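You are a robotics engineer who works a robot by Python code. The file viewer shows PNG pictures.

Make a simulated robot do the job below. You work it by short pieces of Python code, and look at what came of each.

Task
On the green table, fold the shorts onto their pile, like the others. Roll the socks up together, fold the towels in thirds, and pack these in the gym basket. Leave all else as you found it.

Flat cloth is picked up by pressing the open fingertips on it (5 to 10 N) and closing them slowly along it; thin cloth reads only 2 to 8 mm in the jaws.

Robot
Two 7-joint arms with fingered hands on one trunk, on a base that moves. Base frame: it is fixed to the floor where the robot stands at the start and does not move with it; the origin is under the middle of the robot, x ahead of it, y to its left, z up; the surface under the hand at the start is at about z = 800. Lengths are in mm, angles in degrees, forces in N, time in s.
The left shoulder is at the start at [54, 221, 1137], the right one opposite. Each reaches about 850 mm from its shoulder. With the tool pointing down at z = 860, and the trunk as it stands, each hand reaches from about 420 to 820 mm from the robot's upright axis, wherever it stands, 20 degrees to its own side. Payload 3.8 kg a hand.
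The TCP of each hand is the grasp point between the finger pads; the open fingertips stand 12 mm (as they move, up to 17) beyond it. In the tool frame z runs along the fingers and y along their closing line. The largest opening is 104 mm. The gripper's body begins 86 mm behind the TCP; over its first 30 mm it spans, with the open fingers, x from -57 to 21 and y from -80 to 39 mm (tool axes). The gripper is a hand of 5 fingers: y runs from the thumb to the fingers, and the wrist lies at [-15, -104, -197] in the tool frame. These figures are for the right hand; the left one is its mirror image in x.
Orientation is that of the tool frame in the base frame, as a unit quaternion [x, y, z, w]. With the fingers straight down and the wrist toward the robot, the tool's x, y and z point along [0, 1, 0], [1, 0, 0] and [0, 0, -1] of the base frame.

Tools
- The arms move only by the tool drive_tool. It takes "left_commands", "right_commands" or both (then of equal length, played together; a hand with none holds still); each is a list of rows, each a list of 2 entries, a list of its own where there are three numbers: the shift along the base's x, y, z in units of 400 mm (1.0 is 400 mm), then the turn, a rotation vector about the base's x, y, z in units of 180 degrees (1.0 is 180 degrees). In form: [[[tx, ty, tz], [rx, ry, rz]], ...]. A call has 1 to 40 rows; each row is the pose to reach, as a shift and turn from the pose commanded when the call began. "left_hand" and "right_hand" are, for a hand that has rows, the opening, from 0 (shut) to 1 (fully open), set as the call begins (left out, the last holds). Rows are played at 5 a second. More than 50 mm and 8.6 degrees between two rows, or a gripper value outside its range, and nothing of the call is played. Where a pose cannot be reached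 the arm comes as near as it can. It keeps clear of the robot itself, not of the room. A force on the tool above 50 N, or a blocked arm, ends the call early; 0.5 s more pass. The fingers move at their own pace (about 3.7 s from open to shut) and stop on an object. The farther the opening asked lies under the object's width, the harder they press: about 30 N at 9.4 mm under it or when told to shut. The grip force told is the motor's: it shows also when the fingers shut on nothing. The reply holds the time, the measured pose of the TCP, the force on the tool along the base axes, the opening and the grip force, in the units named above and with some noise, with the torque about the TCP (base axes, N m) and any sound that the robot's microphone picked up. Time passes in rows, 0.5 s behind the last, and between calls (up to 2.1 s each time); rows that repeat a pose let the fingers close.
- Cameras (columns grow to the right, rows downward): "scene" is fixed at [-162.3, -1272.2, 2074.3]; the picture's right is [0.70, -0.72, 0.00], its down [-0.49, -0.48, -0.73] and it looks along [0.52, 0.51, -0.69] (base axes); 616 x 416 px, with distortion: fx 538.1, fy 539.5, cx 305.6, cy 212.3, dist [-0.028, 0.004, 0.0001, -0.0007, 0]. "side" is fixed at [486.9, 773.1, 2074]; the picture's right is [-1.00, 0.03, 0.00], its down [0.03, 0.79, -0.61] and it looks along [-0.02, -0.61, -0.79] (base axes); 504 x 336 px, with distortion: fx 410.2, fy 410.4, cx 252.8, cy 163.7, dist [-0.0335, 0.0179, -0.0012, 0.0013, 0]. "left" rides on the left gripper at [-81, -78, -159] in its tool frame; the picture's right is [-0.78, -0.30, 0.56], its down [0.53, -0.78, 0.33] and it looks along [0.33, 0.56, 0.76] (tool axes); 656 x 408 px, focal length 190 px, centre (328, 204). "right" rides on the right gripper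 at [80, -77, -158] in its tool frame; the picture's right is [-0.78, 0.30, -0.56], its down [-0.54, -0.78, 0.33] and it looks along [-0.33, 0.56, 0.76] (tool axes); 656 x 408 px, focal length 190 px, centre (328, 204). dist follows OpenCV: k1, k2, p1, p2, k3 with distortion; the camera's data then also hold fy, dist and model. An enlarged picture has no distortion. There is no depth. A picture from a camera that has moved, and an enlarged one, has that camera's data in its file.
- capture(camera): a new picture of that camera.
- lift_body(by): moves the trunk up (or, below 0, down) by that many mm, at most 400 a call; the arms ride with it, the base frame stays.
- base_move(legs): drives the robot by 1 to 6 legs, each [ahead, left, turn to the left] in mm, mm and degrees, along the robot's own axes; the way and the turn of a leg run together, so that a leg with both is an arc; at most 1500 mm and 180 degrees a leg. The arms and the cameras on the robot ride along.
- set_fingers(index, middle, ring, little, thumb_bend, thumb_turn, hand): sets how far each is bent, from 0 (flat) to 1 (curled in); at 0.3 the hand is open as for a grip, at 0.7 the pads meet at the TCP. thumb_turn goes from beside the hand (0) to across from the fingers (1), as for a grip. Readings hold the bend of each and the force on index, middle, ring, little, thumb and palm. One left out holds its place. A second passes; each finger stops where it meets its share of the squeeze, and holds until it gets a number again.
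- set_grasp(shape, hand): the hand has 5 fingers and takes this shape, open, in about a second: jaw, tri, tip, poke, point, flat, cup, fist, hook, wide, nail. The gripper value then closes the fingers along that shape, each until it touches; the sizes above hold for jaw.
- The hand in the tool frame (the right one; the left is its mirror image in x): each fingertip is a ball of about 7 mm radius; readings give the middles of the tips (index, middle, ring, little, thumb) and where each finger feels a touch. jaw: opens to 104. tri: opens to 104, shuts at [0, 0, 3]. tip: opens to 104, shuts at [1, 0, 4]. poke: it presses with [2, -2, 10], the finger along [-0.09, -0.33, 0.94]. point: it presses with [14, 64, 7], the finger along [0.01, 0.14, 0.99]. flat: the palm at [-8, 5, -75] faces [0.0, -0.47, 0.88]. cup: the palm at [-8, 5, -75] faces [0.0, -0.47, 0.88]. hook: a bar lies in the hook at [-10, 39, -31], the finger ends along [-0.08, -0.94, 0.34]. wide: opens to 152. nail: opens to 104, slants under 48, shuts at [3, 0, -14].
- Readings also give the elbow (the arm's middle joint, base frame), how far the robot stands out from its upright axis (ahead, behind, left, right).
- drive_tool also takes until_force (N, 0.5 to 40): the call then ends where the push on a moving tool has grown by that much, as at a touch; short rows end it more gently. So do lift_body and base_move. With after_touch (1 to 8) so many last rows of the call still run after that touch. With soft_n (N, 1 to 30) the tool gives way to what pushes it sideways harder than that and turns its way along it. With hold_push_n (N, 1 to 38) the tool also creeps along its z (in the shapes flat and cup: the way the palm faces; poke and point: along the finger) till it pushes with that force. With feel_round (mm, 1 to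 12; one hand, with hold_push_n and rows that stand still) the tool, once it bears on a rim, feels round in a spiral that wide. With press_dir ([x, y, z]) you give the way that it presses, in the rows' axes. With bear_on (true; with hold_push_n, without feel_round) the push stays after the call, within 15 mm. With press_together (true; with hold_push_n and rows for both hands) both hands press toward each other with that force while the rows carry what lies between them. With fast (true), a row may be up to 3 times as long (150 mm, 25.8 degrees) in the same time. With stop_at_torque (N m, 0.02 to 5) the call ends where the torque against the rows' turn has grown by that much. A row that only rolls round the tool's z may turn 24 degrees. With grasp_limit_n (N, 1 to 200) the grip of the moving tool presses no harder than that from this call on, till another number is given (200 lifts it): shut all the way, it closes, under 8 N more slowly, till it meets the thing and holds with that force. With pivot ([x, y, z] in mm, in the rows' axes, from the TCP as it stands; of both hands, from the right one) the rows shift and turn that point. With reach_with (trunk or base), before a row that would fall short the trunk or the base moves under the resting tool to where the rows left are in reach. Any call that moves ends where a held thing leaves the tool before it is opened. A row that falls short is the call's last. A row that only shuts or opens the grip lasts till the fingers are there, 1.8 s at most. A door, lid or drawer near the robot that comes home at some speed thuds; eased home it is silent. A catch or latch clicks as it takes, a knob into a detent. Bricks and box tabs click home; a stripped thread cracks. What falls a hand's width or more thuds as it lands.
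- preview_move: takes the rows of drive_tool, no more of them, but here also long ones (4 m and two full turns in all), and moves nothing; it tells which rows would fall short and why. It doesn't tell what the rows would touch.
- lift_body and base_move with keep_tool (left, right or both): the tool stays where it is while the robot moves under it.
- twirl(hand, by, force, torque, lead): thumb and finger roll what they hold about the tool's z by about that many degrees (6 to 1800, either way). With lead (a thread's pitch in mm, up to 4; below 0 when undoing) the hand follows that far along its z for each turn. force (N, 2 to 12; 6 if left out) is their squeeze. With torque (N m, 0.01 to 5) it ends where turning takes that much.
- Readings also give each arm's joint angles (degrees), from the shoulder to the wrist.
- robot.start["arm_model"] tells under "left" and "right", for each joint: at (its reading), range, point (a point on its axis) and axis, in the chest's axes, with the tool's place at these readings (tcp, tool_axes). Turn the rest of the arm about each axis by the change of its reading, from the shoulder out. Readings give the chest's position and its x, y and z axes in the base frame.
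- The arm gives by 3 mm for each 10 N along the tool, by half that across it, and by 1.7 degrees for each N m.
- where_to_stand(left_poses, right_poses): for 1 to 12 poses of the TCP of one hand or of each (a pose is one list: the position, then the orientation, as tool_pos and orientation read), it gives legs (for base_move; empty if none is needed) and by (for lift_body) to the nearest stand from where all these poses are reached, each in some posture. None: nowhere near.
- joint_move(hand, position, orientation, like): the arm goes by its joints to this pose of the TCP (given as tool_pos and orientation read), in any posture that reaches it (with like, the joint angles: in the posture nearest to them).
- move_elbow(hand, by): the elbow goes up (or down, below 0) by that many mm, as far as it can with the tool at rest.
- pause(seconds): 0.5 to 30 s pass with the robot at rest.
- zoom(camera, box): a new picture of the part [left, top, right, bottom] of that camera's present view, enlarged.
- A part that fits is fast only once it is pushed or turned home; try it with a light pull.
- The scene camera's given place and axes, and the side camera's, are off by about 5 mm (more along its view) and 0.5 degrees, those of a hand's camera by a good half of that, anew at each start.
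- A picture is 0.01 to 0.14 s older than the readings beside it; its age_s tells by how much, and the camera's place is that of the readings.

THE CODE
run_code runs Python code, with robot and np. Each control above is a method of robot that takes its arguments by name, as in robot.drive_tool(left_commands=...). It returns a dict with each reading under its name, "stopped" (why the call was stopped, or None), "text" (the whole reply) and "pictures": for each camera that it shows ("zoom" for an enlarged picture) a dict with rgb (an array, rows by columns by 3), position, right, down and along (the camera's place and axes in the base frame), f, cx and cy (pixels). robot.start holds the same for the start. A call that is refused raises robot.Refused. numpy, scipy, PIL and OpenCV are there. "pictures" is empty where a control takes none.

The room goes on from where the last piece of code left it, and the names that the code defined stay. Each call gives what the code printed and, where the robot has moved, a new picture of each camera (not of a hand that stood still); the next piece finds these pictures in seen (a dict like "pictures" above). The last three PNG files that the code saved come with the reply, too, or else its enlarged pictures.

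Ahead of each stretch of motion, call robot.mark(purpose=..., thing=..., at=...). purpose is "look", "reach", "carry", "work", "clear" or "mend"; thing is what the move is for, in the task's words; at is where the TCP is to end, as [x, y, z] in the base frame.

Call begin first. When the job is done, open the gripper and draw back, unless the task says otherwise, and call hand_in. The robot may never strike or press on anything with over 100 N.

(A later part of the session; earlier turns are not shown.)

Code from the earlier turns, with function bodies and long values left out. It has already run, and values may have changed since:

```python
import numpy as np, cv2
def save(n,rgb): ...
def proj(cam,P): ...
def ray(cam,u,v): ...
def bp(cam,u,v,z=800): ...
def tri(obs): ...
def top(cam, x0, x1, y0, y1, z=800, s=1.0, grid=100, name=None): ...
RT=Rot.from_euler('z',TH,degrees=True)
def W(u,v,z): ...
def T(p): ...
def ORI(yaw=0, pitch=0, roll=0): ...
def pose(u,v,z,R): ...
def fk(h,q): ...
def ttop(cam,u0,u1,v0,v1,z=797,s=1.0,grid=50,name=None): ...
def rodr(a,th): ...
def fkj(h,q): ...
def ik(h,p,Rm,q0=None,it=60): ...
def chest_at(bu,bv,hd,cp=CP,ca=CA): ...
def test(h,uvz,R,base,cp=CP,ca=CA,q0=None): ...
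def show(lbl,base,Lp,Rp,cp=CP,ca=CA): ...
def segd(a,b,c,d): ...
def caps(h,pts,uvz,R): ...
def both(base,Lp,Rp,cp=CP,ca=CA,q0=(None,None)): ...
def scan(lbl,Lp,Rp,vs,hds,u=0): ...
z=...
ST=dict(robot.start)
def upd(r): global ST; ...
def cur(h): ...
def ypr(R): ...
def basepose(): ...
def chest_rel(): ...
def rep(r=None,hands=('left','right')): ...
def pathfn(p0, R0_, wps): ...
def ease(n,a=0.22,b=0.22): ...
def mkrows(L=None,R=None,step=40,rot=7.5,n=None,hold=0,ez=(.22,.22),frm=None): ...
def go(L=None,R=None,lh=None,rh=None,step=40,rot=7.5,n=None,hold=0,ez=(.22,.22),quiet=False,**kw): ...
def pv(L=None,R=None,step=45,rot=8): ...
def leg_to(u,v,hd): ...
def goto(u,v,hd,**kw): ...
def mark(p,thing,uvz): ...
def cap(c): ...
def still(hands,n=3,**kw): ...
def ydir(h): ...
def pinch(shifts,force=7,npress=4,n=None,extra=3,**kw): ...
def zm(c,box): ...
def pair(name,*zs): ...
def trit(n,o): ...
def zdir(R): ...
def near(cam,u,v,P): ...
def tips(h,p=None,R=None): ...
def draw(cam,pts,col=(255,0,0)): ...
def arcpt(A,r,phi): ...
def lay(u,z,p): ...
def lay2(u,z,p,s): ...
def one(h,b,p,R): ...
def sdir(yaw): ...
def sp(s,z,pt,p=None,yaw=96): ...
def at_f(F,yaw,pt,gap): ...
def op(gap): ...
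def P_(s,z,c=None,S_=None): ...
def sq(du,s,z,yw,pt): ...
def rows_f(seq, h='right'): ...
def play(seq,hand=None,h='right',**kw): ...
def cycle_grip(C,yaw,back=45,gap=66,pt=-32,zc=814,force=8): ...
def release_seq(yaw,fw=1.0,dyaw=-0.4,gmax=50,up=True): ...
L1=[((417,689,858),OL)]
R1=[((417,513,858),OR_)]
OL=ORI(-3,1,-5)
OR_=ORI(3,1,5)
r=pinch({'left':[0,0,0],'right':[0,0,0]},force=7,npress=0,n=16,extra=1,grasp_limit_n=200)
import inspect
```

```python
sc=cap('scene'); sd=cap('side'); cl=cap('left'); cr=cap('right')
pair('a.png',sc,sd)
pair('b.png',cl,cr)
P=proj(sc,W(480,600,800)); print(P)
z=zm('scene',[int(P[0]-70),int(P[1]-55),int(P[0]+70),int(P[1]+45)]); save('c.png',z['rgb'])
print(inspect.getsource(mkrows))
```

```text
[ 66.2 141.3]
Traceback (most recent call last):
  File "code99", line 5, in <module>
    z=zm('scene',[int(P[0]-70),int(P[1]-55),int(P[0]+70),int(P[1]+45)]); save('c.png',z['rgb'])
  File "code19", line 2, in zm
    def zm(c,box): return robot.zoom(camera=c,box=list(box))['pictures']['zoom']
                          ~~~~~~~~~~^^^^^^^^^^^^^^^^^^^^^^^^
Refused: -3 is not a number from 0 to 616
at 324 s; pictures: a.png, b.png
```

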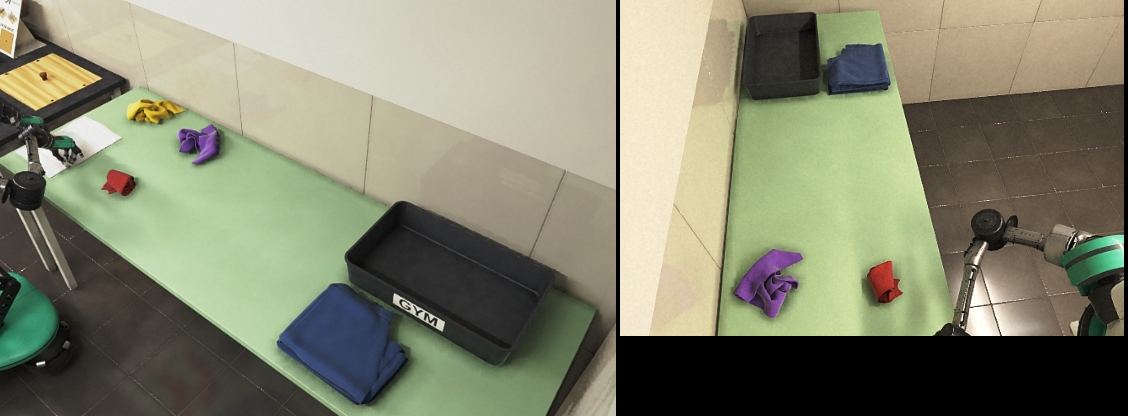

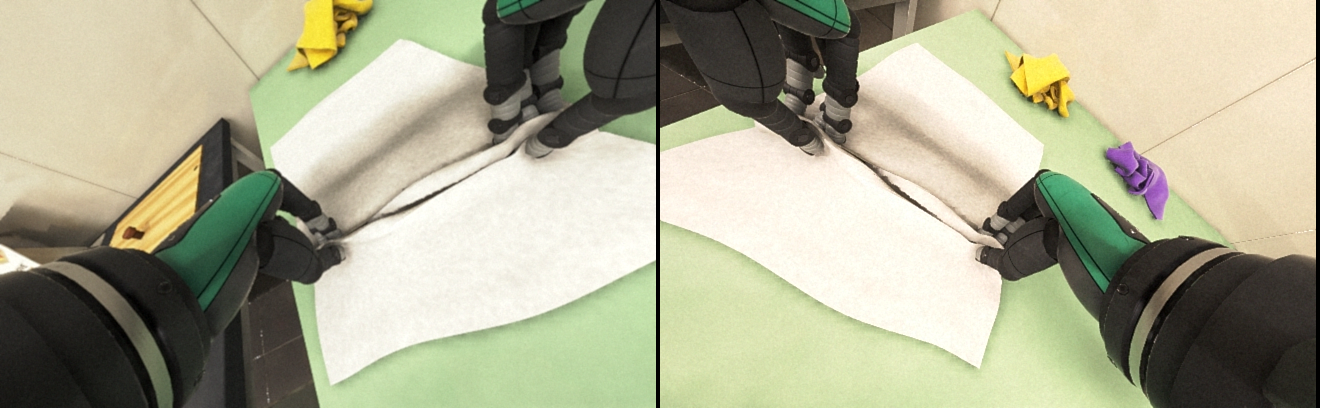

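```python
z=zm('scene',[0,90,140,190]); save('c.png',z['rgb'])
z1=zm('left',[250,110,590,320]); z2=zm('right',[60,90,400,300]); pair('a.png',z1,z2)
t1=ttop(cl,250,750,400,800,803,1.3); t2=ttop(cr,250,750,400,800,803,1.3); pair('b.png',t1,t2)
rep()
```

```text
left [421.  683.8 814.5] ypr [-3.2  1.1 -5.1] F [-0.9 -1.6  8. ] gap 0.0 gf 29.5 ff [0.1, 0.0, 0.1, 0.0, 0.0, 0.0] q [ 42  36 -47 111  24 -76  51] elb [103. 966. 941.]
right [421.4 511.4 812.8] ypr [2.9 1.3 5.4] F [0.3 2.4 6.6] gap 0.0 gf 30.2 ff [0.1, 0.0, 0.0, 0.0, 0.0, 0.0] q [ 64  43 -73 110  32 -69  68] elb [ 144.  191. 1013.]
t 323.5 base [-101.6  595.3   -0.3] chest [   9.5   -3.5 1144.6] snd []
at 324 s; pictures: c.png, a.png, b.png
```

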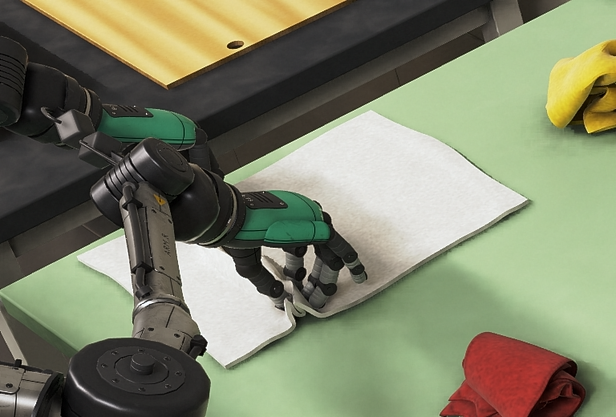

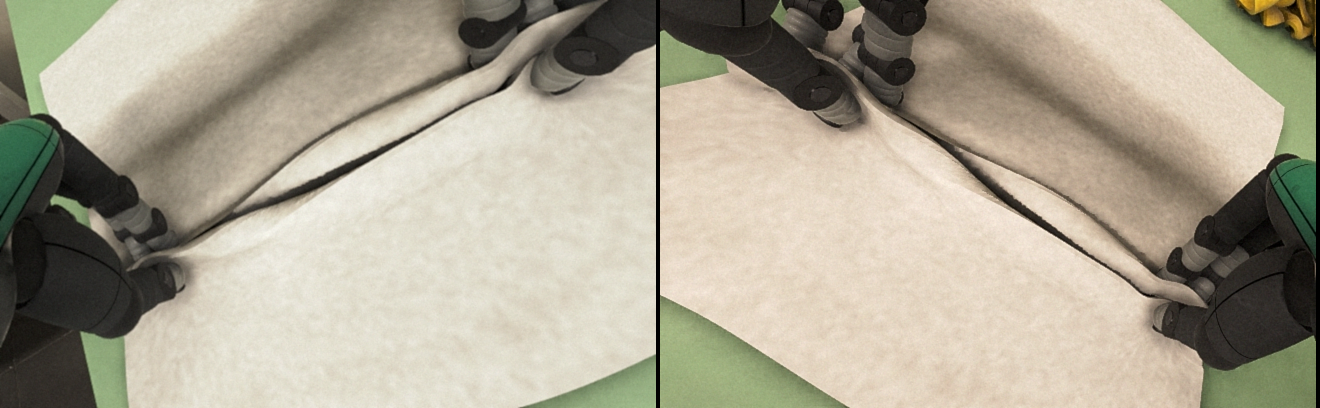

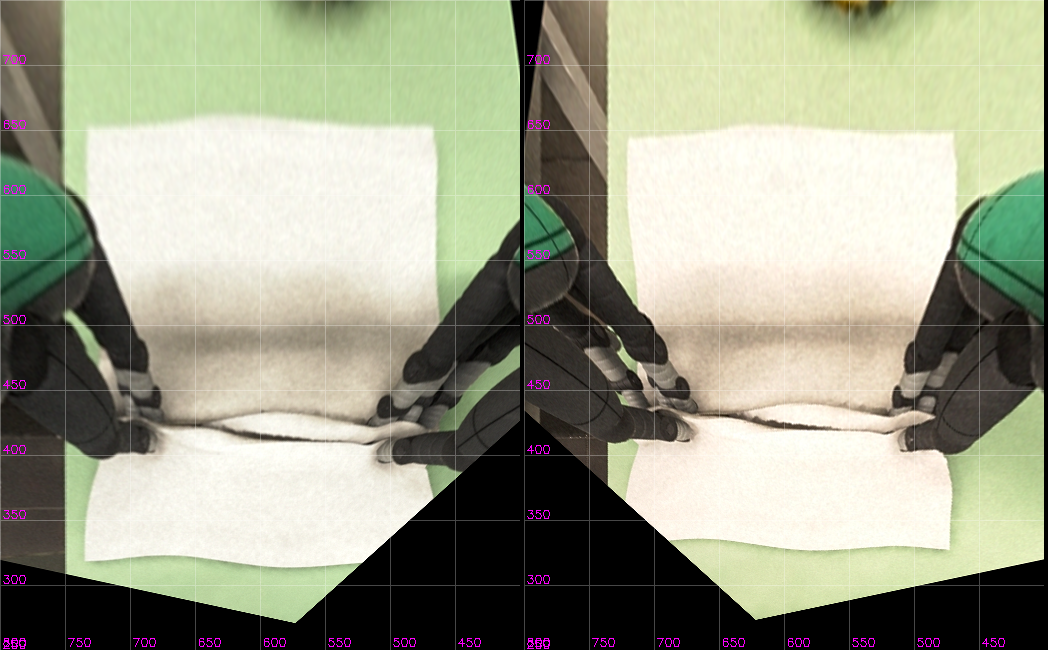

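```python
z=zm('scene',[50,145,90,175]); z2=zm('right',[290,190,400,290]); z3=zm('left',[270,180,380,280]); save('a.png',z['rgb']); pair('b.png',z2,z3)
z4=zm('scene',[115,85,235,175]); save('c.png',z4['rgb'])
```

```text
at 324 s; pictures: a.png, b.png, c.png
```

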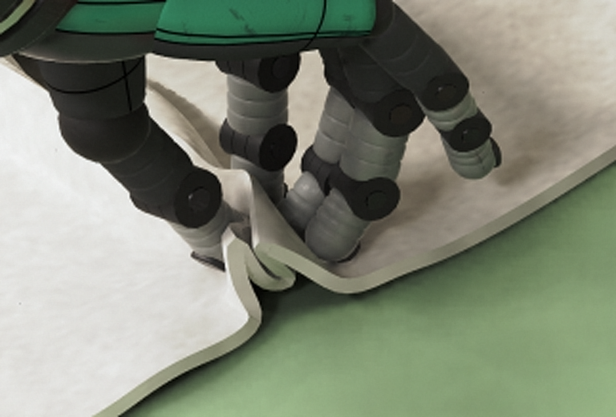

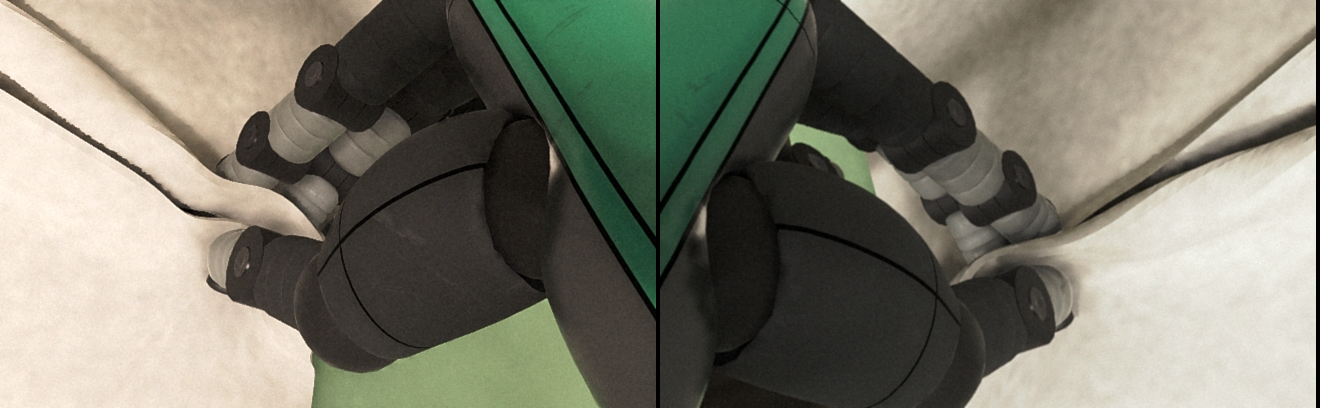

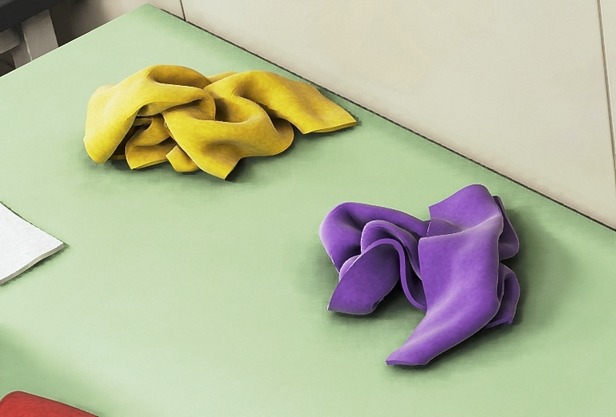

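```python
mark('mend','white towel',cur('right')[0])
r=still(['left','right'],19,hold_push_n=6,left_hand=1.0,right_hand=1.0); rep(r)
z=zm('scene',[0,90,140,190]); save('c.png',z['rgb'])
cl=cap('left'); cr=cap('right')
t1=ttop(cl,250,750,400,800,803,1.3); t2=ttop(cr,250,750,400,800,803,1.3); pair('b.png',t1,t2)
```

```text
left [421.3 684.3 812.8] ypr [-3.2  1.2 -4.9] F [-1.3  1.   6.5] gap 94.4 gf 0.0 ff [0.0, 0.0, 0.0, 0.1, 0.1, 0.1] q [ 42  36 -47 111  23 -76  51] elb [103. 964. 941.]
right [421.5 509.9 811.5] ypr [2.9 1.3 5. ] F [-1.6 -0.   5.6] gap 96.0 gf 0.0 ff [0.0, 0.0, 0.0, 0.0, 0.1, 0.0] q [ 64  43 -73 110  31 -69  68] elb [ 144.  192. 1012.]
t 328.3 base [-101.7  595.3   -0.3] chest [   9.4   -3.6 1144.6] snd []
at 329 s; pictures: scene, right, left, side, c.png, b.png
```

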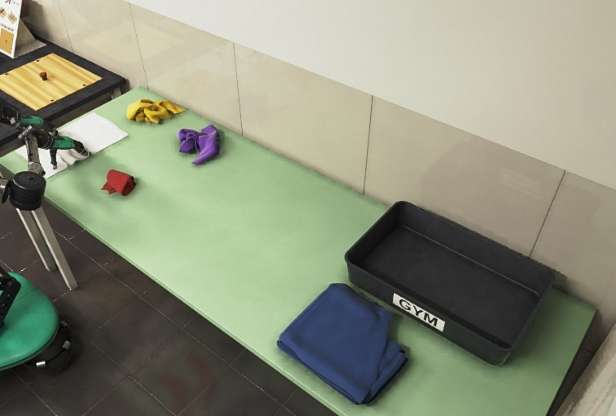

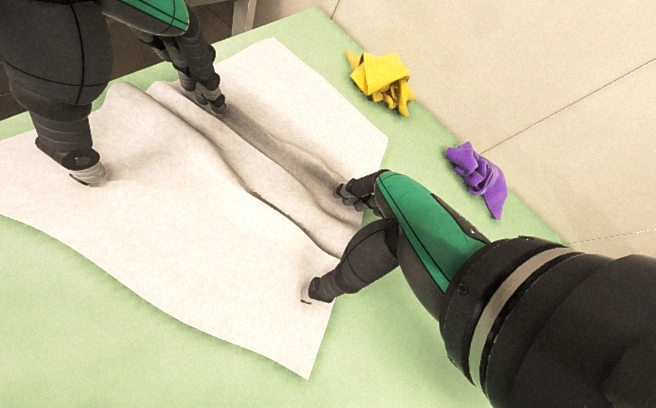

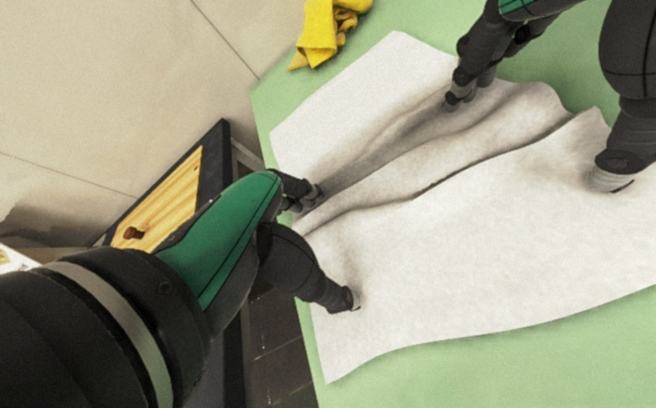

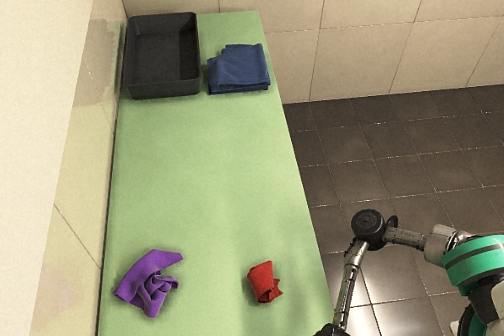

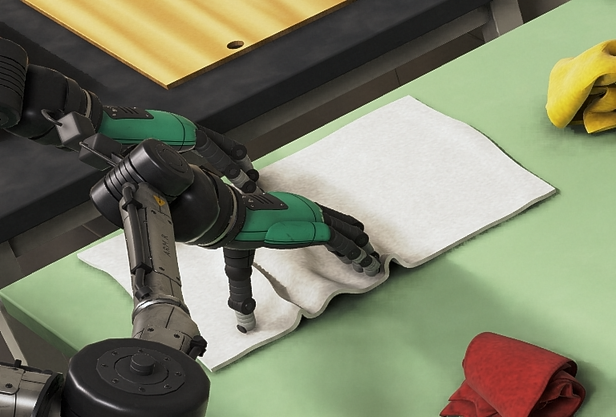

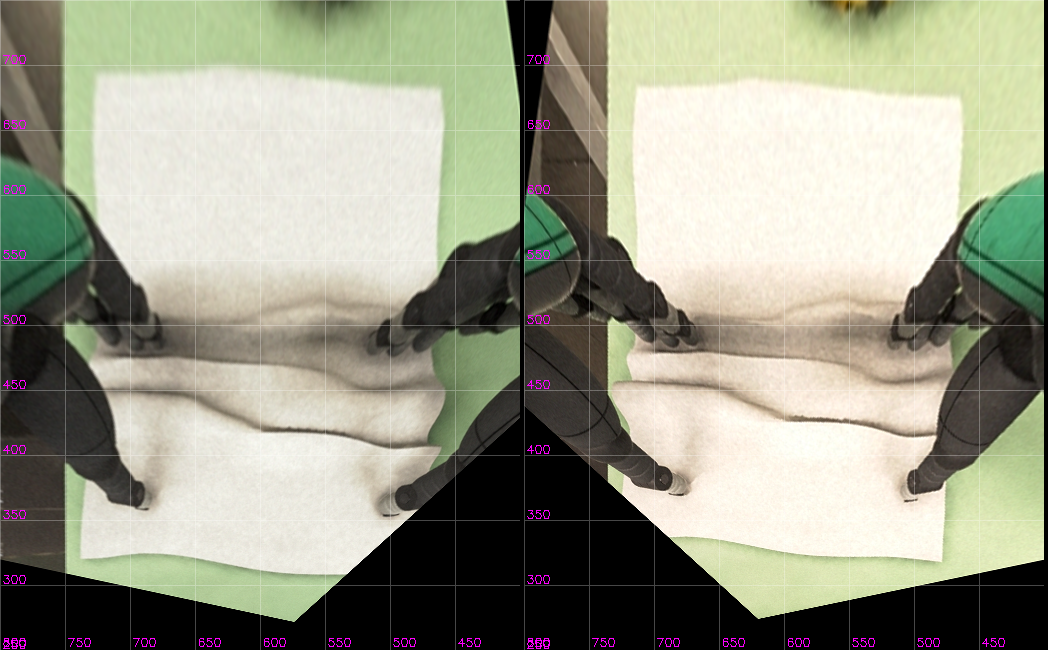

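```python
b=basepose()
def HP(u,z,pt,vc=592,hw=87,du=0,yaw=3,roll=5):
    return (np.array([u+du,vc+hw,z],float),ORI(-yaw,pt,-roll)),(np.array([u-du,vc-hw,z],float),ORI(yaw,pt,roll))
for (u,z,pt) in [(549,818,0),(530,950,5),(510,1075,10),(450,1045,5),(335,920,0),(370,895,-8),(410,860,-22),(450,826,-35),(450,826,-45),(500,826,-10)]:
    L,R=HP(u,z,pt); print(u,z,pt,both(b,L,R), np.round(test('left',*L,b)[0]), np.round(test('right',*R,b)[0]))
print(robot.start['arm_model']['right'])
```

```text
549 818 0 (46, 50, 0) [ 59.  23. -50.  78.  31. -68.  40.] [ 66.  27. -62.  78.  38. -64.  46.]
530 950 5 (38, 42, 1) [ 74.  32. -57.  94.  40. -77.  50.] [ 80.  35. -66.  93.  45. -73.  53.]
510 1075 10 (34, 37, 0) [ 95.  38. -67.  99.  53. -81.  57.] [ 98.  39. -70.  99.  56. -78.  57.]
450 1045 5 (33, 33, 1) [ 97.  44. -73. 111.  59. -82.  64.] [ 99.  45. -75. 111.  61. -81.  64.]
335 920 0 (10, 10, 0) [ 74.  52. -70. 134.  44. -86.  75.] [ 79.  54. -74. 134.  46. -83.  76.]
370 895 -8 (23, 23, 0) [ 75.  48. -71. 121.  52. -83.  68.] [ 79.  49. -75. 121.  54. -80.  69.]
410 860 -22 (33, 35, -3) [ 80.  39. -76.  98.  66. -82.  55.] [ 82.  39. -79.  98.  68. -80.  55.]
450 826 -35 (31, 32, -8) [ 81.  25. -77.  69.  76. -84.  40.] [ 83.  25. -80.  69.  78. -83.  39.]
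450 826 -45 (25, 26, -12) [ 84.  17. -80.  52.  84. -90.  31.] [ 85.  17. -83.  52.  86. -89.  30.]
500 826 -10 (39, 43, -1) [ 65.  28. -58.  84.  44. -76.  44.] [ 71.  31. -68.  84.  50. -72.  47.]
{'at': [74.02, 26.1, -56.65, 96.19, 37.5, -91.61, 52.54], 'range': [[-66.0, 170.0], [-23.0, 147.0], [-147.0, 147.0], [2.0, 144.0], [-164.0, 164.0], [-115.0, 115.0], [-172.0, 172.0]], 'point': [[39.7, -152.2, 0.2], [39.7, -221.2, 0.2], [115.3, -259.7, -21.4], [306.7, -327.5, -59.3], [376.6, -254.8, -17.8], [467.7, -77.8, 82.9], [507.0, -78.1, 44.4]], 'axis': [[0.0, -1.0, -0.0001], [-0.275, 0.0001, -0.9614], [0.8634, -0.4399, -0.247], [-0.0027, -0.4937, 0.8696], [0.4085, 0.7932, 0.4516], [0.5535, -0.6087, 0.5684], [0.714, -0.0045, -0.7001]], 'slides': [False, False, False, False, False, False, False], 'tcp': [600.4, -63.8, -96.6], 'tool_axes': [[0.0036, 1.0, -0.0028], [0.9888, -0.0032, 0.1489], [0.1489, -0.0033, -0.9888]]}
at 329 s; pictures: none, as the robot has not moved
```

```python
def HP(u,z,pt,vc=592,hw=90,du=0,yaw=3,roll=5,dz=0):
    return (np.array([u+du,vc+hw,z+dz],float),ORI(-yaw,pt,-roll)),(np.array([u-du,vc-hw,z-dz],float),ORI(yaw,pt,roll))
def two(ws,**k):
    P=[HP(*w,**k) for w in ws]; return [p[0] for p in P],[p[1] for p in P]
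L,R=two([(430,843,1),(480,856,1),(540,846,1),(551,822,1)],du=3,vc=593)
mark('reach','white towel',R[-1][0])
go(L,R,lh=op(50),rh=op(50),step=25,n=10)
r=still(['left','right'],4,hold_push_n=7); rep(r)
z=zm('scene',[20,85,160,185]); save('c.png',z['rgb'])
cl=cap('left'); cr=cap('right')
t1=ttop(cl,250,750,400,800,803,1.3); t2=ttop(cr,250,750,400,800,803,1.3); pair('b.png',t1,t2)
print(tips('left'),tips('right'))
```

```text
left [554.6 683.4 818.3] ypr [-3.2  0.8 -4.8] F [-0.1  0.5  0.2] gap 48.8 gf 0.0 ff [0.0, 0.1, 0.1, 0.1, 0.0, 0.0] q [ 57  21 -46  77  28 -67  36] elb [174. 896. 968.]
right [549.  502.7 818. ] ypr [2.7 0.8 4.9] F [ 0.   0.2 -0.2] gap 49.2 gf 0.0 ff [0.0, 0.1, 0.1, 0.0, 0.1, 0.0] q [ 71  29 -70  78  41 -60  50] elb [ 191.  254. 1023.]
t 331.1 base [-101.7  595.3   -0.3] chest [  11.4   -3.2 1144.2] snd []
left [554.3 683.3 814.9] ypr [-3.1  0.8 -5.1] F [0.1 1.9 5.8] gap 49.2 gf 0.1 ff [0.0, 0.0, 0.0, 0.0, 0.0, 0.0] q [ 57  21 -46  76  28 -67  36] elb [173. 894. 967.]
right [548.9 503.9 813.1] ypr [2.8 1.1 5. ] F [ 0.1 -0.8  7.1] gap 49.2 gf 0.0 ff [0.0, 0.0, 0.0, 0.1, 0.0, 0.0] q [ 71  28 -70  77  40 -59  50] elb [ 191.  256. 1021.]
t 332.2 base [-101.7  595.3   -0.3] chest [   9.5   -3.3 1144.6] snd []
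[[585.4 675.1 812. ]
 [585.6 692.5 810.6]
 [588.6 709.2 812.3]
 [590.2 724.6 823.9]
 [522.  685.4 811.1]] [[580.6 511.9 811.2]
 [581.1 494.6 807.9]
 [582.2 478.3 811.9]
 [584.5 463.4 822.5]
 [516.  503.  809.2]]
at 332 s; pictures: scene, right, left, side, c.png, b.png
```

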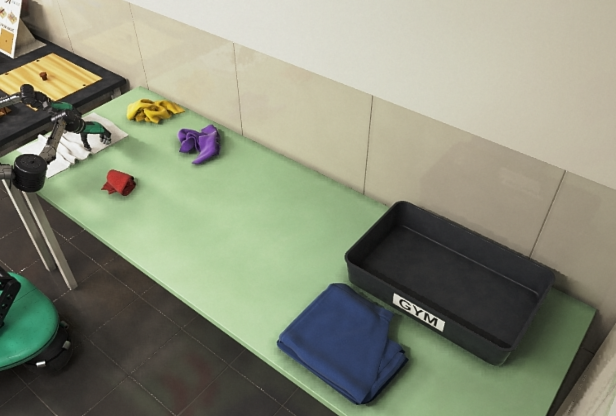

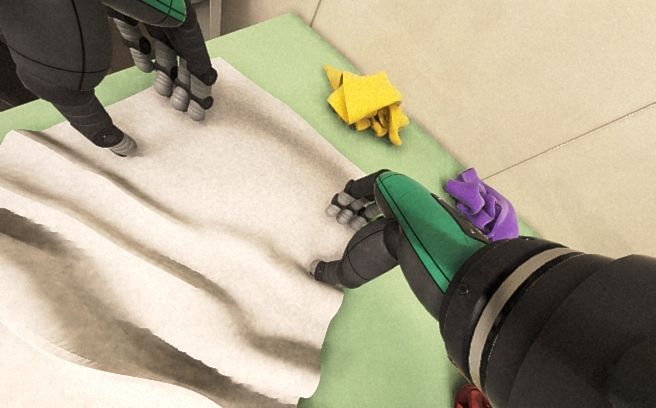

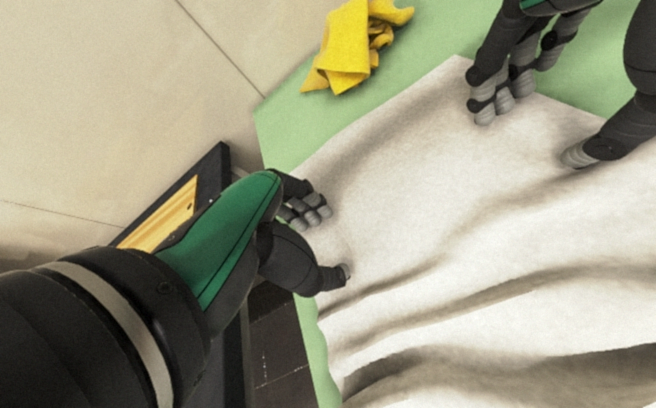

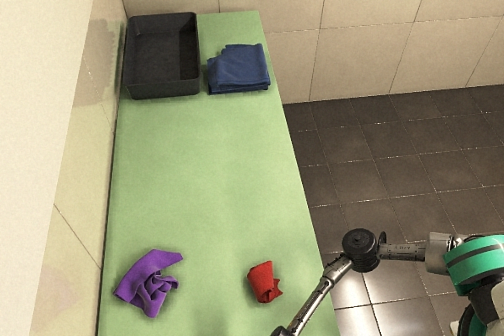

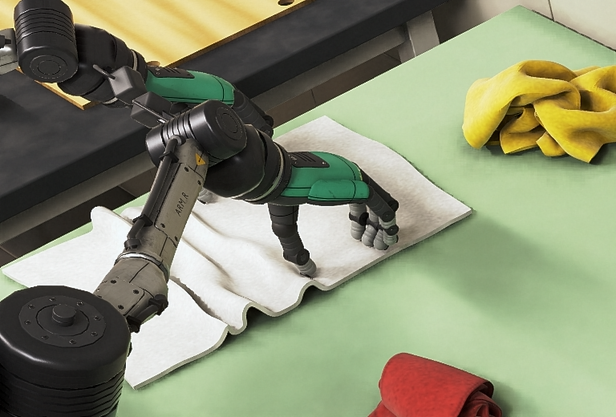

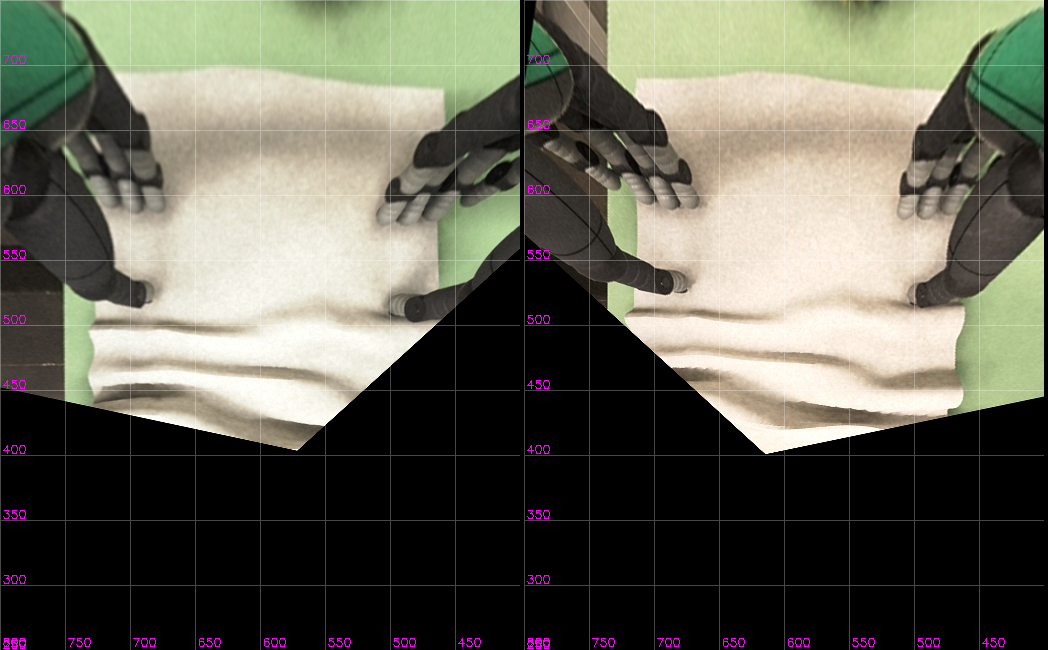

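```python
mark('work','white towel',cur('right')[0])
pinch({'left':[0,0,0],'right':[0,0,0]},force=7,npress=0,extra=3)
z=zm('scene',[60,115,120,160]); save('c.png',z['rgb'])
cl=cap('left'); cr=cap('right')
t1=ttop(cl,380,750,400,800,803,1.3); t2=ttop(cr,380,750,400,800,803,1.3); pair('b.png',t1,t2)
```

```text
left [553.8 681.6 815.9] ypr [-3.2  0.9 -5.2] F [ 0.5 -0.   6.1] gap 0.0 gf 30.0 ff [0.0, 0.0, 0.0, 0.0, 0.0, 0.0] q [ 57  20 -46  76  28 -67  36] elb [173. 894. 967.]
right [548.9 505.1 812.9] ypr [2.9 1.3 5.1] F [-1.3 -0.6  8.5] gap 0.0 gf 29.6 ff [0.1, 0.0, 0.0, 0.0, 0.1, 0.0] q [ 71  28 -70  77  40 -59  50] elb [ 191.  257. 1020.]
t 336.9 base [-101.7  595.3   -0.3] chest [   9.2   -3.3 1144.5] snd []
at 337 s; pictures: scene, right, left, side, c.png, b.png
```

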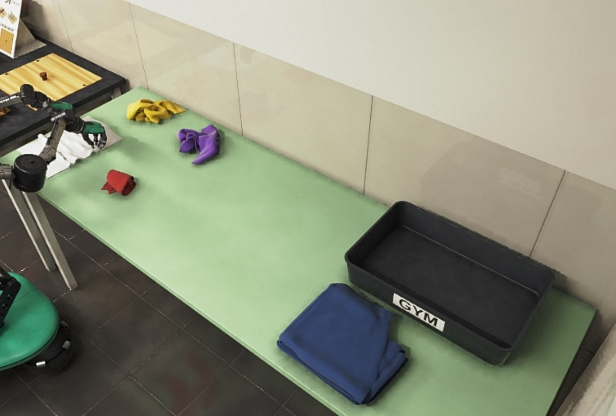

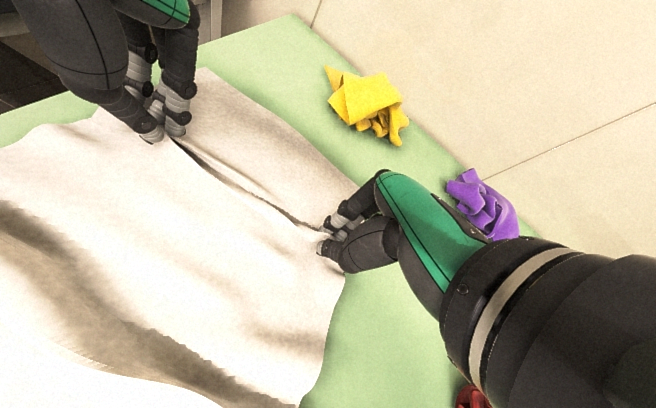

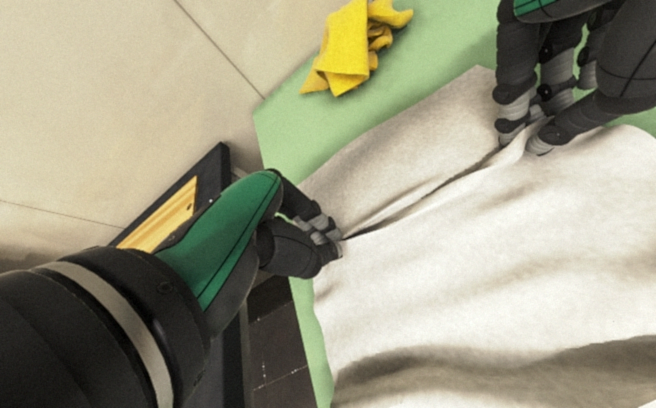

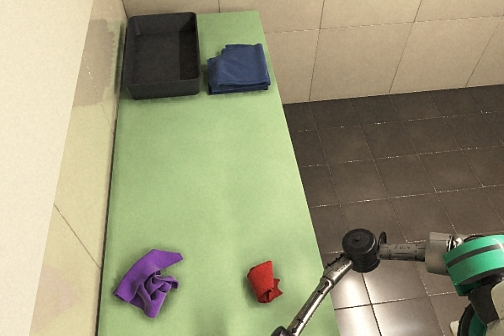

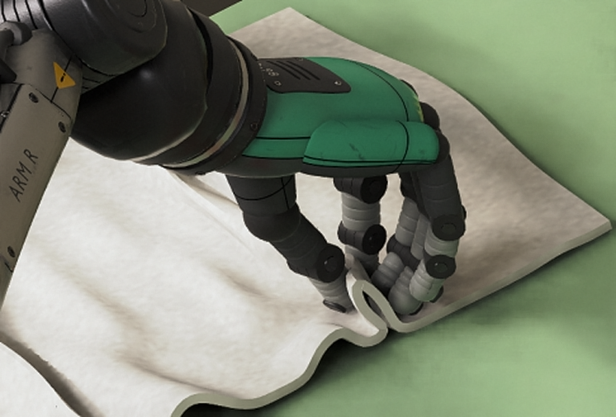

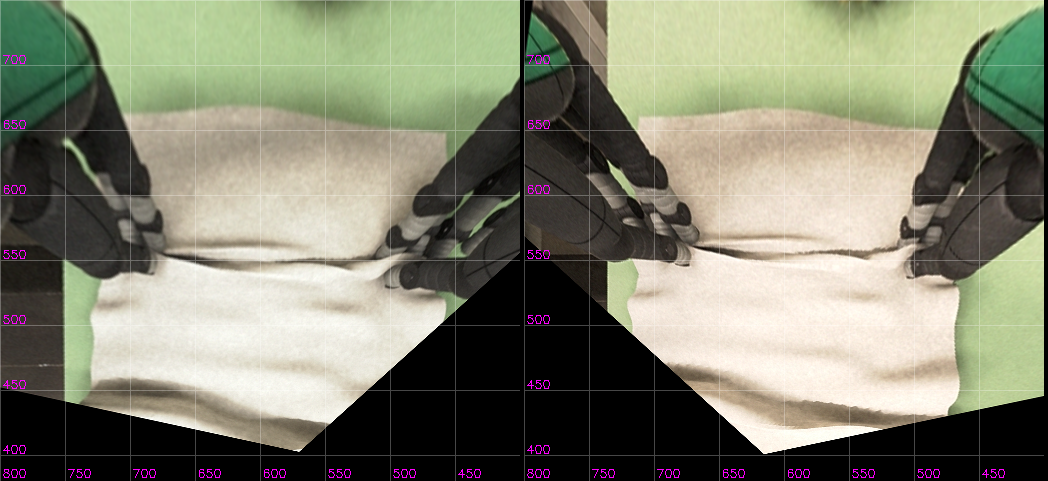

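```python
L,R=two([(548,860,1),(545,980,1),(548,1082,1)],du=1,vc=593,hw=90)
mark('work','white towel',R[-1][0])
go(L,R,step=32,hold=1)
z=zm('scene',[0,50,170,190]); save('c.png',z['rgb'])
```

```text
left [ 549.1  683.8 1076.3] ypr [-2.6  0.6 -5. ] F [-0.3 -0.7 -0.2] gap 0.0 gf 29.7 ff [0.0, 0.1, 0.0, 0.0, 0.0, 0.0] q [ 82  17 -38  78  38 -95  33] elb [ 229.  879. 1078.]
right [ 546.7  502.1 1076.1] ypr [2.7 0.4 4.8] F [ 0.2  2.  -0.9] gap 0.0 gf 30.5 ff [0.0, 0.1, 0.1, 0.0, 0.0, 0.0] q [ 94  26 -60  78  56 -86  42] elb [ 221.  265. 1131.]
t 339.4 base [-101.7  595.3   -0.3] chest [  10.9   -3.6 1145. ] snd []
at 340 s; pictures: scene, right, left, side, c.png
```

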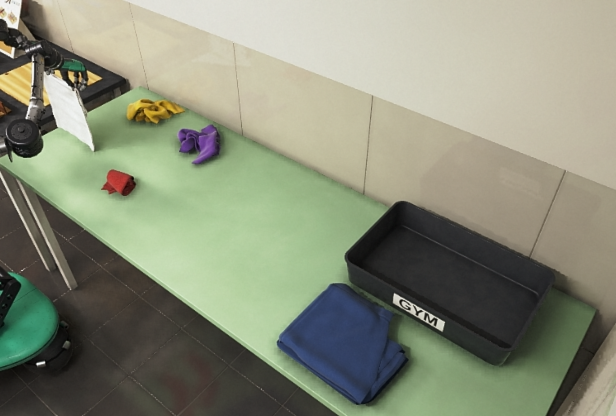

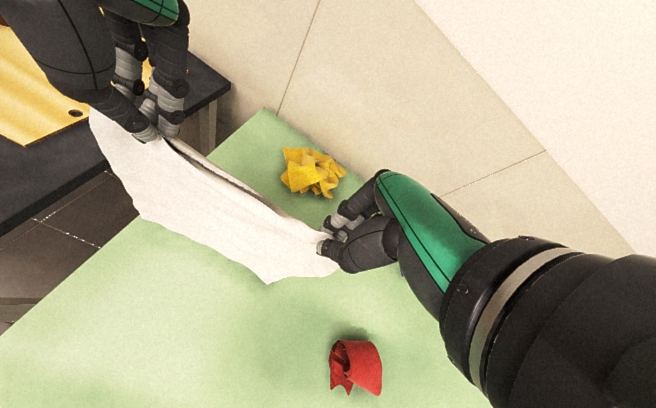

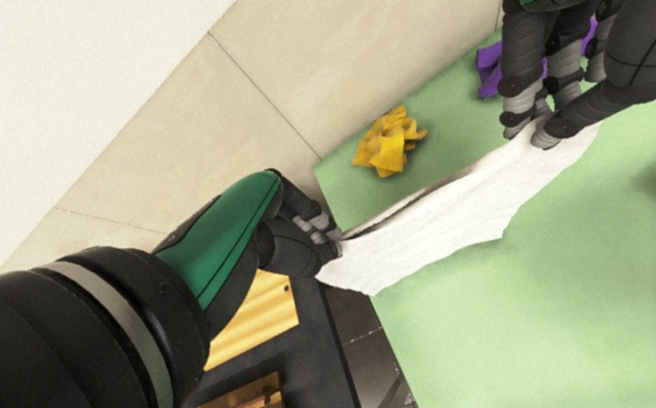

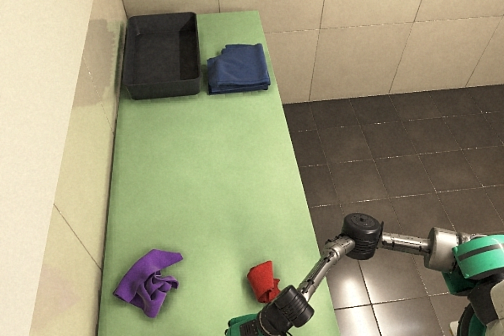

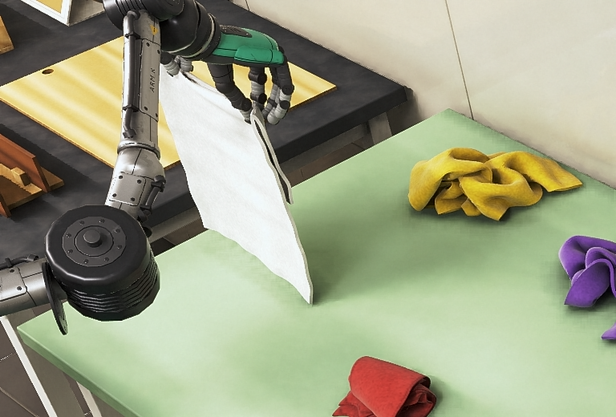

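```python
zl=zm('left',[300,110,620,320]); zr=zm('right',[60,90,380,300]); pair('a.png',zl,zr)
zs=zm('scene',[40,70,130,160]); save('b.png',zs['rgb'])
sc=cap('scene'); cl=cap('left'); cr=cap('right')
trit('Rbot',[(z,311,304),(cr,268,283),(cl,504,236)])
trit('Rbot',[(cr,268,283),(cl,504,236)])
trit('Lbot',[(z,205,228),(cr,140,216),(cl,369,296)])
trit('Lbot',[(cr,140,216),(cl,369,296)])
```

```text
Rbot [523.8 475.8 783.1] [array([ 2.6, -1.9]), array([-1.7,  3.8]), array([-2.8, -1.3])]
Rbot [520.2 486.3 826.7] [array([-2.1,  2.4]), array([-1.7, -3.2])]
Lbot [534.7 757.7 773.9] [array([-1.1,  0.6]), array([-4.8, -0.2]), array([ 1.1, -3.3])]
Lbot [547.5 791.2 679.4] [array([-2.6,  1.5]), array([-0.5, -2.1])]
at 342 s; pictures: a.png, b.png
```

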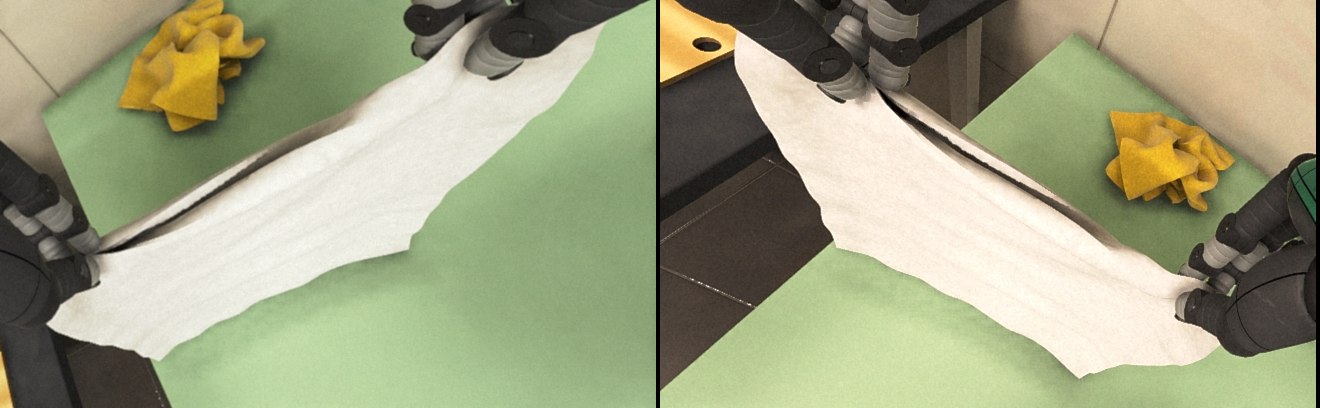

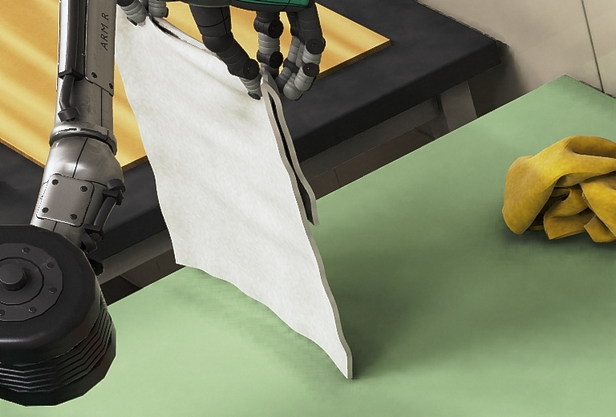

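```python
def onv(cam,px,py,v):
    d=T(ray(cam,px,py)) if False else RT.inv().apply(ray(cam,px,py)); o=RT.inv().apply(cam['position']); t=(v-o[1])/d[1]; return np.round(o+t*d,1)
def onu(cam,px,py,u):
    d=RT.inv().apply(ray(cam,px,py)); o=RT.inv().apply(cam['position']); t=(u-o[0])/d[0]; return np.round(o+t*d,1)
for n,(x,y) in dict(top=(266,70),flap=(316,222),bot=(350,378),thumb=(254,92)).items():
    print(n,onv(zs,x,y,450),onv(zs,x,y,465),onu(zs,x,y,538))
print(tips('right'), proj(zs,W(*tips('right')[4])))
```

```text
top [ 522.5  450.  1090.2] [ 529.6  465.  1081.6] [ 538.   482.8 1071.3]
flap [522.1 450.  952. ] [529.2 465.  942.1] [538.  483.7 929.7]
bot [507.  450.  803.6] [513.9 465.  792.4] [538.  517.  753.5]
thumb [ 507.7  450.  1077.9] [ 514.6  465.  1069.1] [ 538.   515.4 1039.6]
[[ 551.1  509.3 1072.5]
 [ 549.9  491.1 1071.4]
 [ 548.4  474.3 1074.3]
 [ 551.1  460.  1085.2]
 [ 534.6  503.1 1073.1]] [246.5  61.1]
at 342 s; pictures: none, as the robot has not moved
```

```python
L,R=two([(520,1063,1),(480,1040,1),(425,988,1),(372,936,0)],du=1,vc=593,hw=90.5)
pv(L,R)
mark('work','white towel',R[-1][0])
go(L,R,step=22)
z=zm('scene',[0,90,130,190]); save('c.png',z['rgb'])
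cl=cap('left'); cr=cap('right')
t1=ttop(cl,280,650,400,800,803,1.3); t2=ttop(cr,280,650,400,800,803,1.3); pair('b.png',t1,t2)
```

```text
preview 7 rows: every row is in reach
left fingertips at the last pose, as now bent (base frame): [[312.0, 709.0, 931.0], [311.0, 727.0, 931.0], [306.0, 744.0, 933.0], [308.0, 760.0, 944.0], [296.0, 715.0, 933.0]]
right fingertips at the last pose, as now bent (base frame): [[325.0, 542.0, 932.0], [327.0, 525.0, 931.0], [326.0, 507.0, 933.0], [331.0, 493.0, 945.0], [310.0, 534.0, 933.0]]
left [373.3 683.7 936.1] ypr [-3.3  0.2 -5. ] F [ 0.1 -0.7  0.1] gap 0.0 gf 30.0 ff [0.0, 0.0, 0.1, 0.0, 0.0, 0.0] q [ 48  36 -39 126  33 -98  52] elb [128. 966. 963.]
right [370.9 501.7 935.7] ypr [ 3.1 -0.   5.4] F [ 0.2  1.7 -0.4] gap 0.0 gf 29.6 ff [0.1, 0.0, 0.1, 0.1, 0.0, 0.0] q [ 72  49 -64 126  46 -86  68] elb [ 142.  168. 1054.]
t 347.6 base [-101.7  595.3   -0.3] chest [  10.8   -3.5 1144.7] snd []
at 348 s; pictures: scene, right, left, side, c.png, b.png
```

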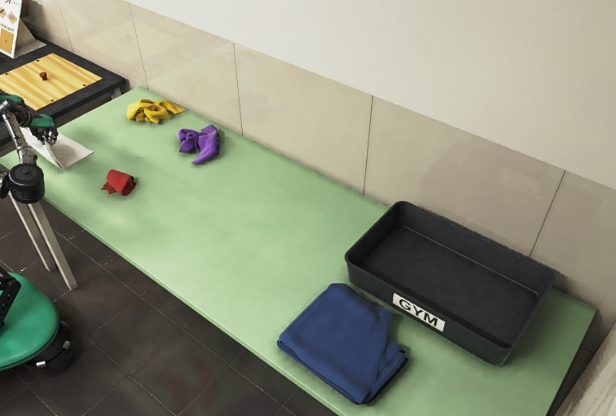

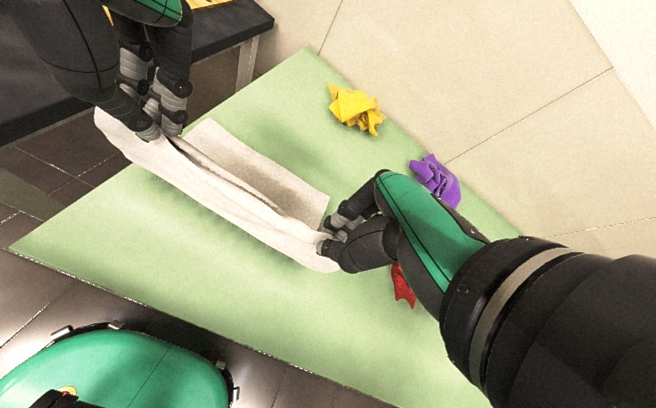

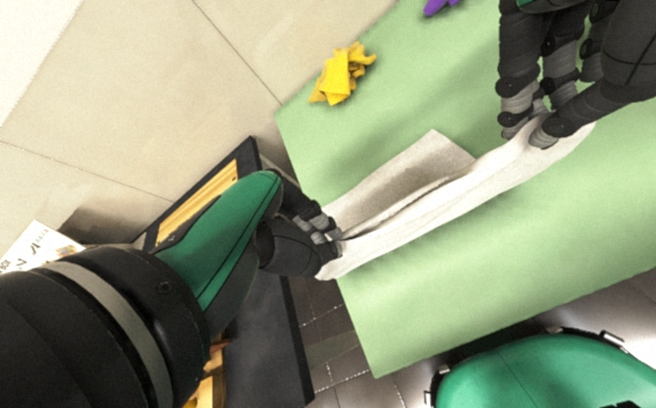

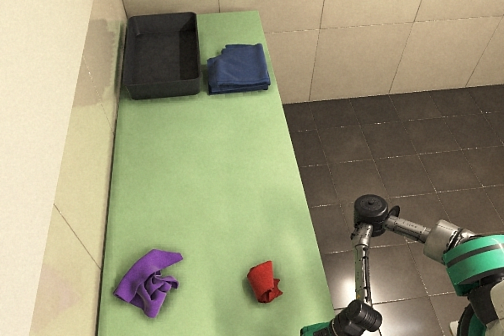

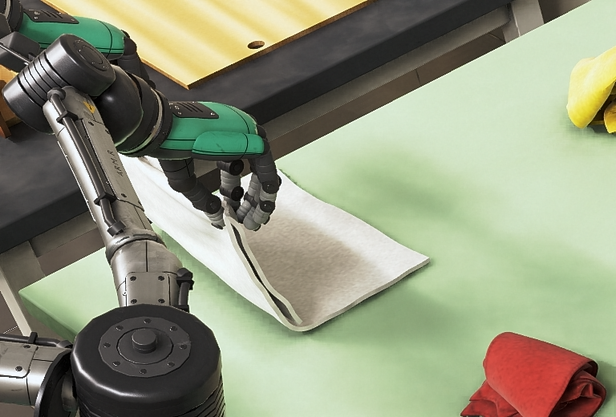

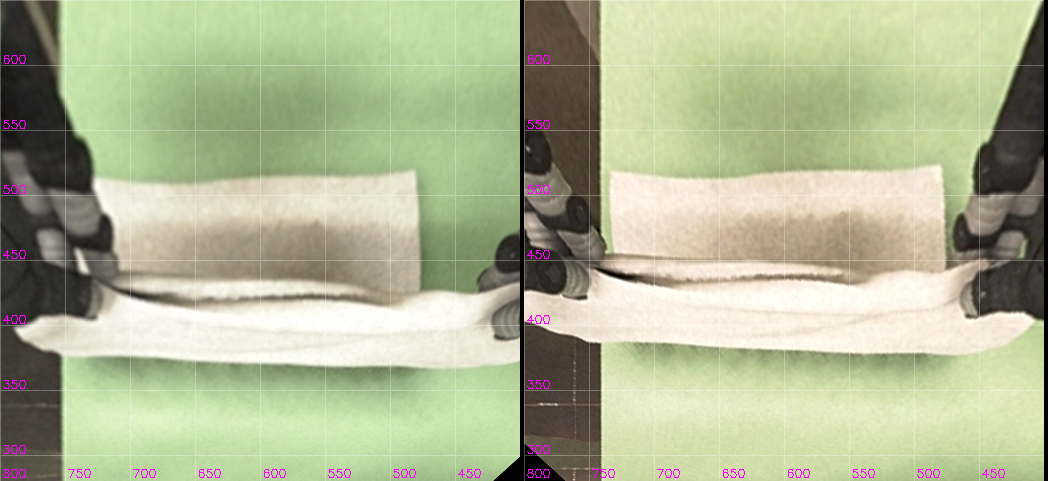

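```python
zs=zm('scene',[35,130,95,175]); save('b.png',zs['rgb'])
```

```text
at 348 s; pictures: b.png
```

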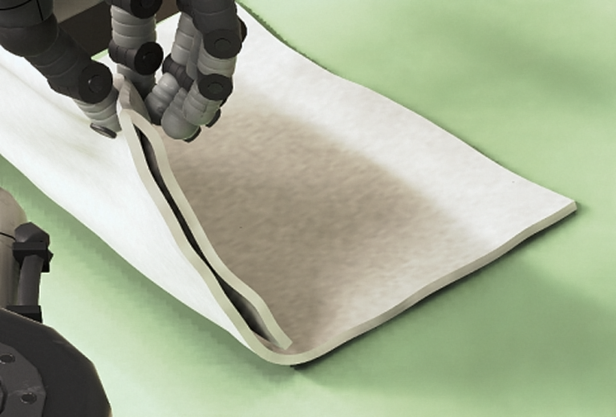

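```python
ws=[((396,925,-1),595),((425,900,-8),598),((462,866,-23),602),((499,828,-35),604)]
P=[HP(*w,vc=vc,hw=91,du=0,dz=0.5) for w,vc in ws]; L=[p[0] for p in P]; R=[p[1] for p in P]
r=pv(L,R)
if 'every row' in r['text']:
    mark('work','white towel',R[-1][0])
    go(L,R,step=16,rot=5,ez=(.1,.25))
    zs=zm('scene',[35,115,125,180]); save('c.png',zs['rgb'])
    cl=cap('left'); cr=cap('right')
    t1=ttop(cl,330,650,400,800,810,1.3); t2=ttop(cr,330,650,400,800,810,1.3); pair('b.png',t1,t2)
    print(tips('left'),tips('right'))
```

```text
preview 7 rows: every row is in reach
left fingertips at the last pose, as now bent (base frame): [[432.0, 731.0, 822.0], [432.0, 749.0, 822.0], [430.0, 767.0, 825.0], [438.0, 783.0, 833.0], [421.0, 739.0, 832.0]]
right fingertips at the last pose, as now bent (base frame): [[449.0, 565.0, 822.0], [450.0, 548.0, 822.0], [453.0, 531.0, 825.0], [464.0, 517.0, 833.0], [437.0, 557.0, 832.0]]
left [498.5 695.  828.2] ypr [ -2.8 -35.2  -5. ] F [-0.6  0.3  0.5] gap 0.0 gf 30.3 ff [0.0, 0.0, 0.0, 0.0, 0.0, 0.0] q [ 72   9 -44  47  47 -94  21] elb [ 219.  839. 1026.]
right [499.6 514.2 828.1] ypr [  3.3 -35.    4.8] F [0.  1.5 0.1] gap 0.0 gf 29.7 ff [0.1, 0.1, 0.0, 0.0, 0.0, 0.0] q [ 81  10 -67  43  67 -86  26] elb [ 230.  346. 1061.]
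t 351.6 base [-101.7  595.3   -0.3] chest [  11.1   -3.3 1144.5] snd []
[[499.5 687.8 822.6]
 [499.8 705.4 822.2]
 [499.3 722.5 826. ]
 [509.2 738.5 833.3]
 [488.6 696.  833. ]] [[499.9 520.9 823.7]
 [500.  503.6 822.7]
 [501.8 486.4 825.9]
 [511.3 472.9 833.5]
 [488.  514.4 832.6]]
at 352 s; pictures: scene, right, left, side, c.png, b.png
```

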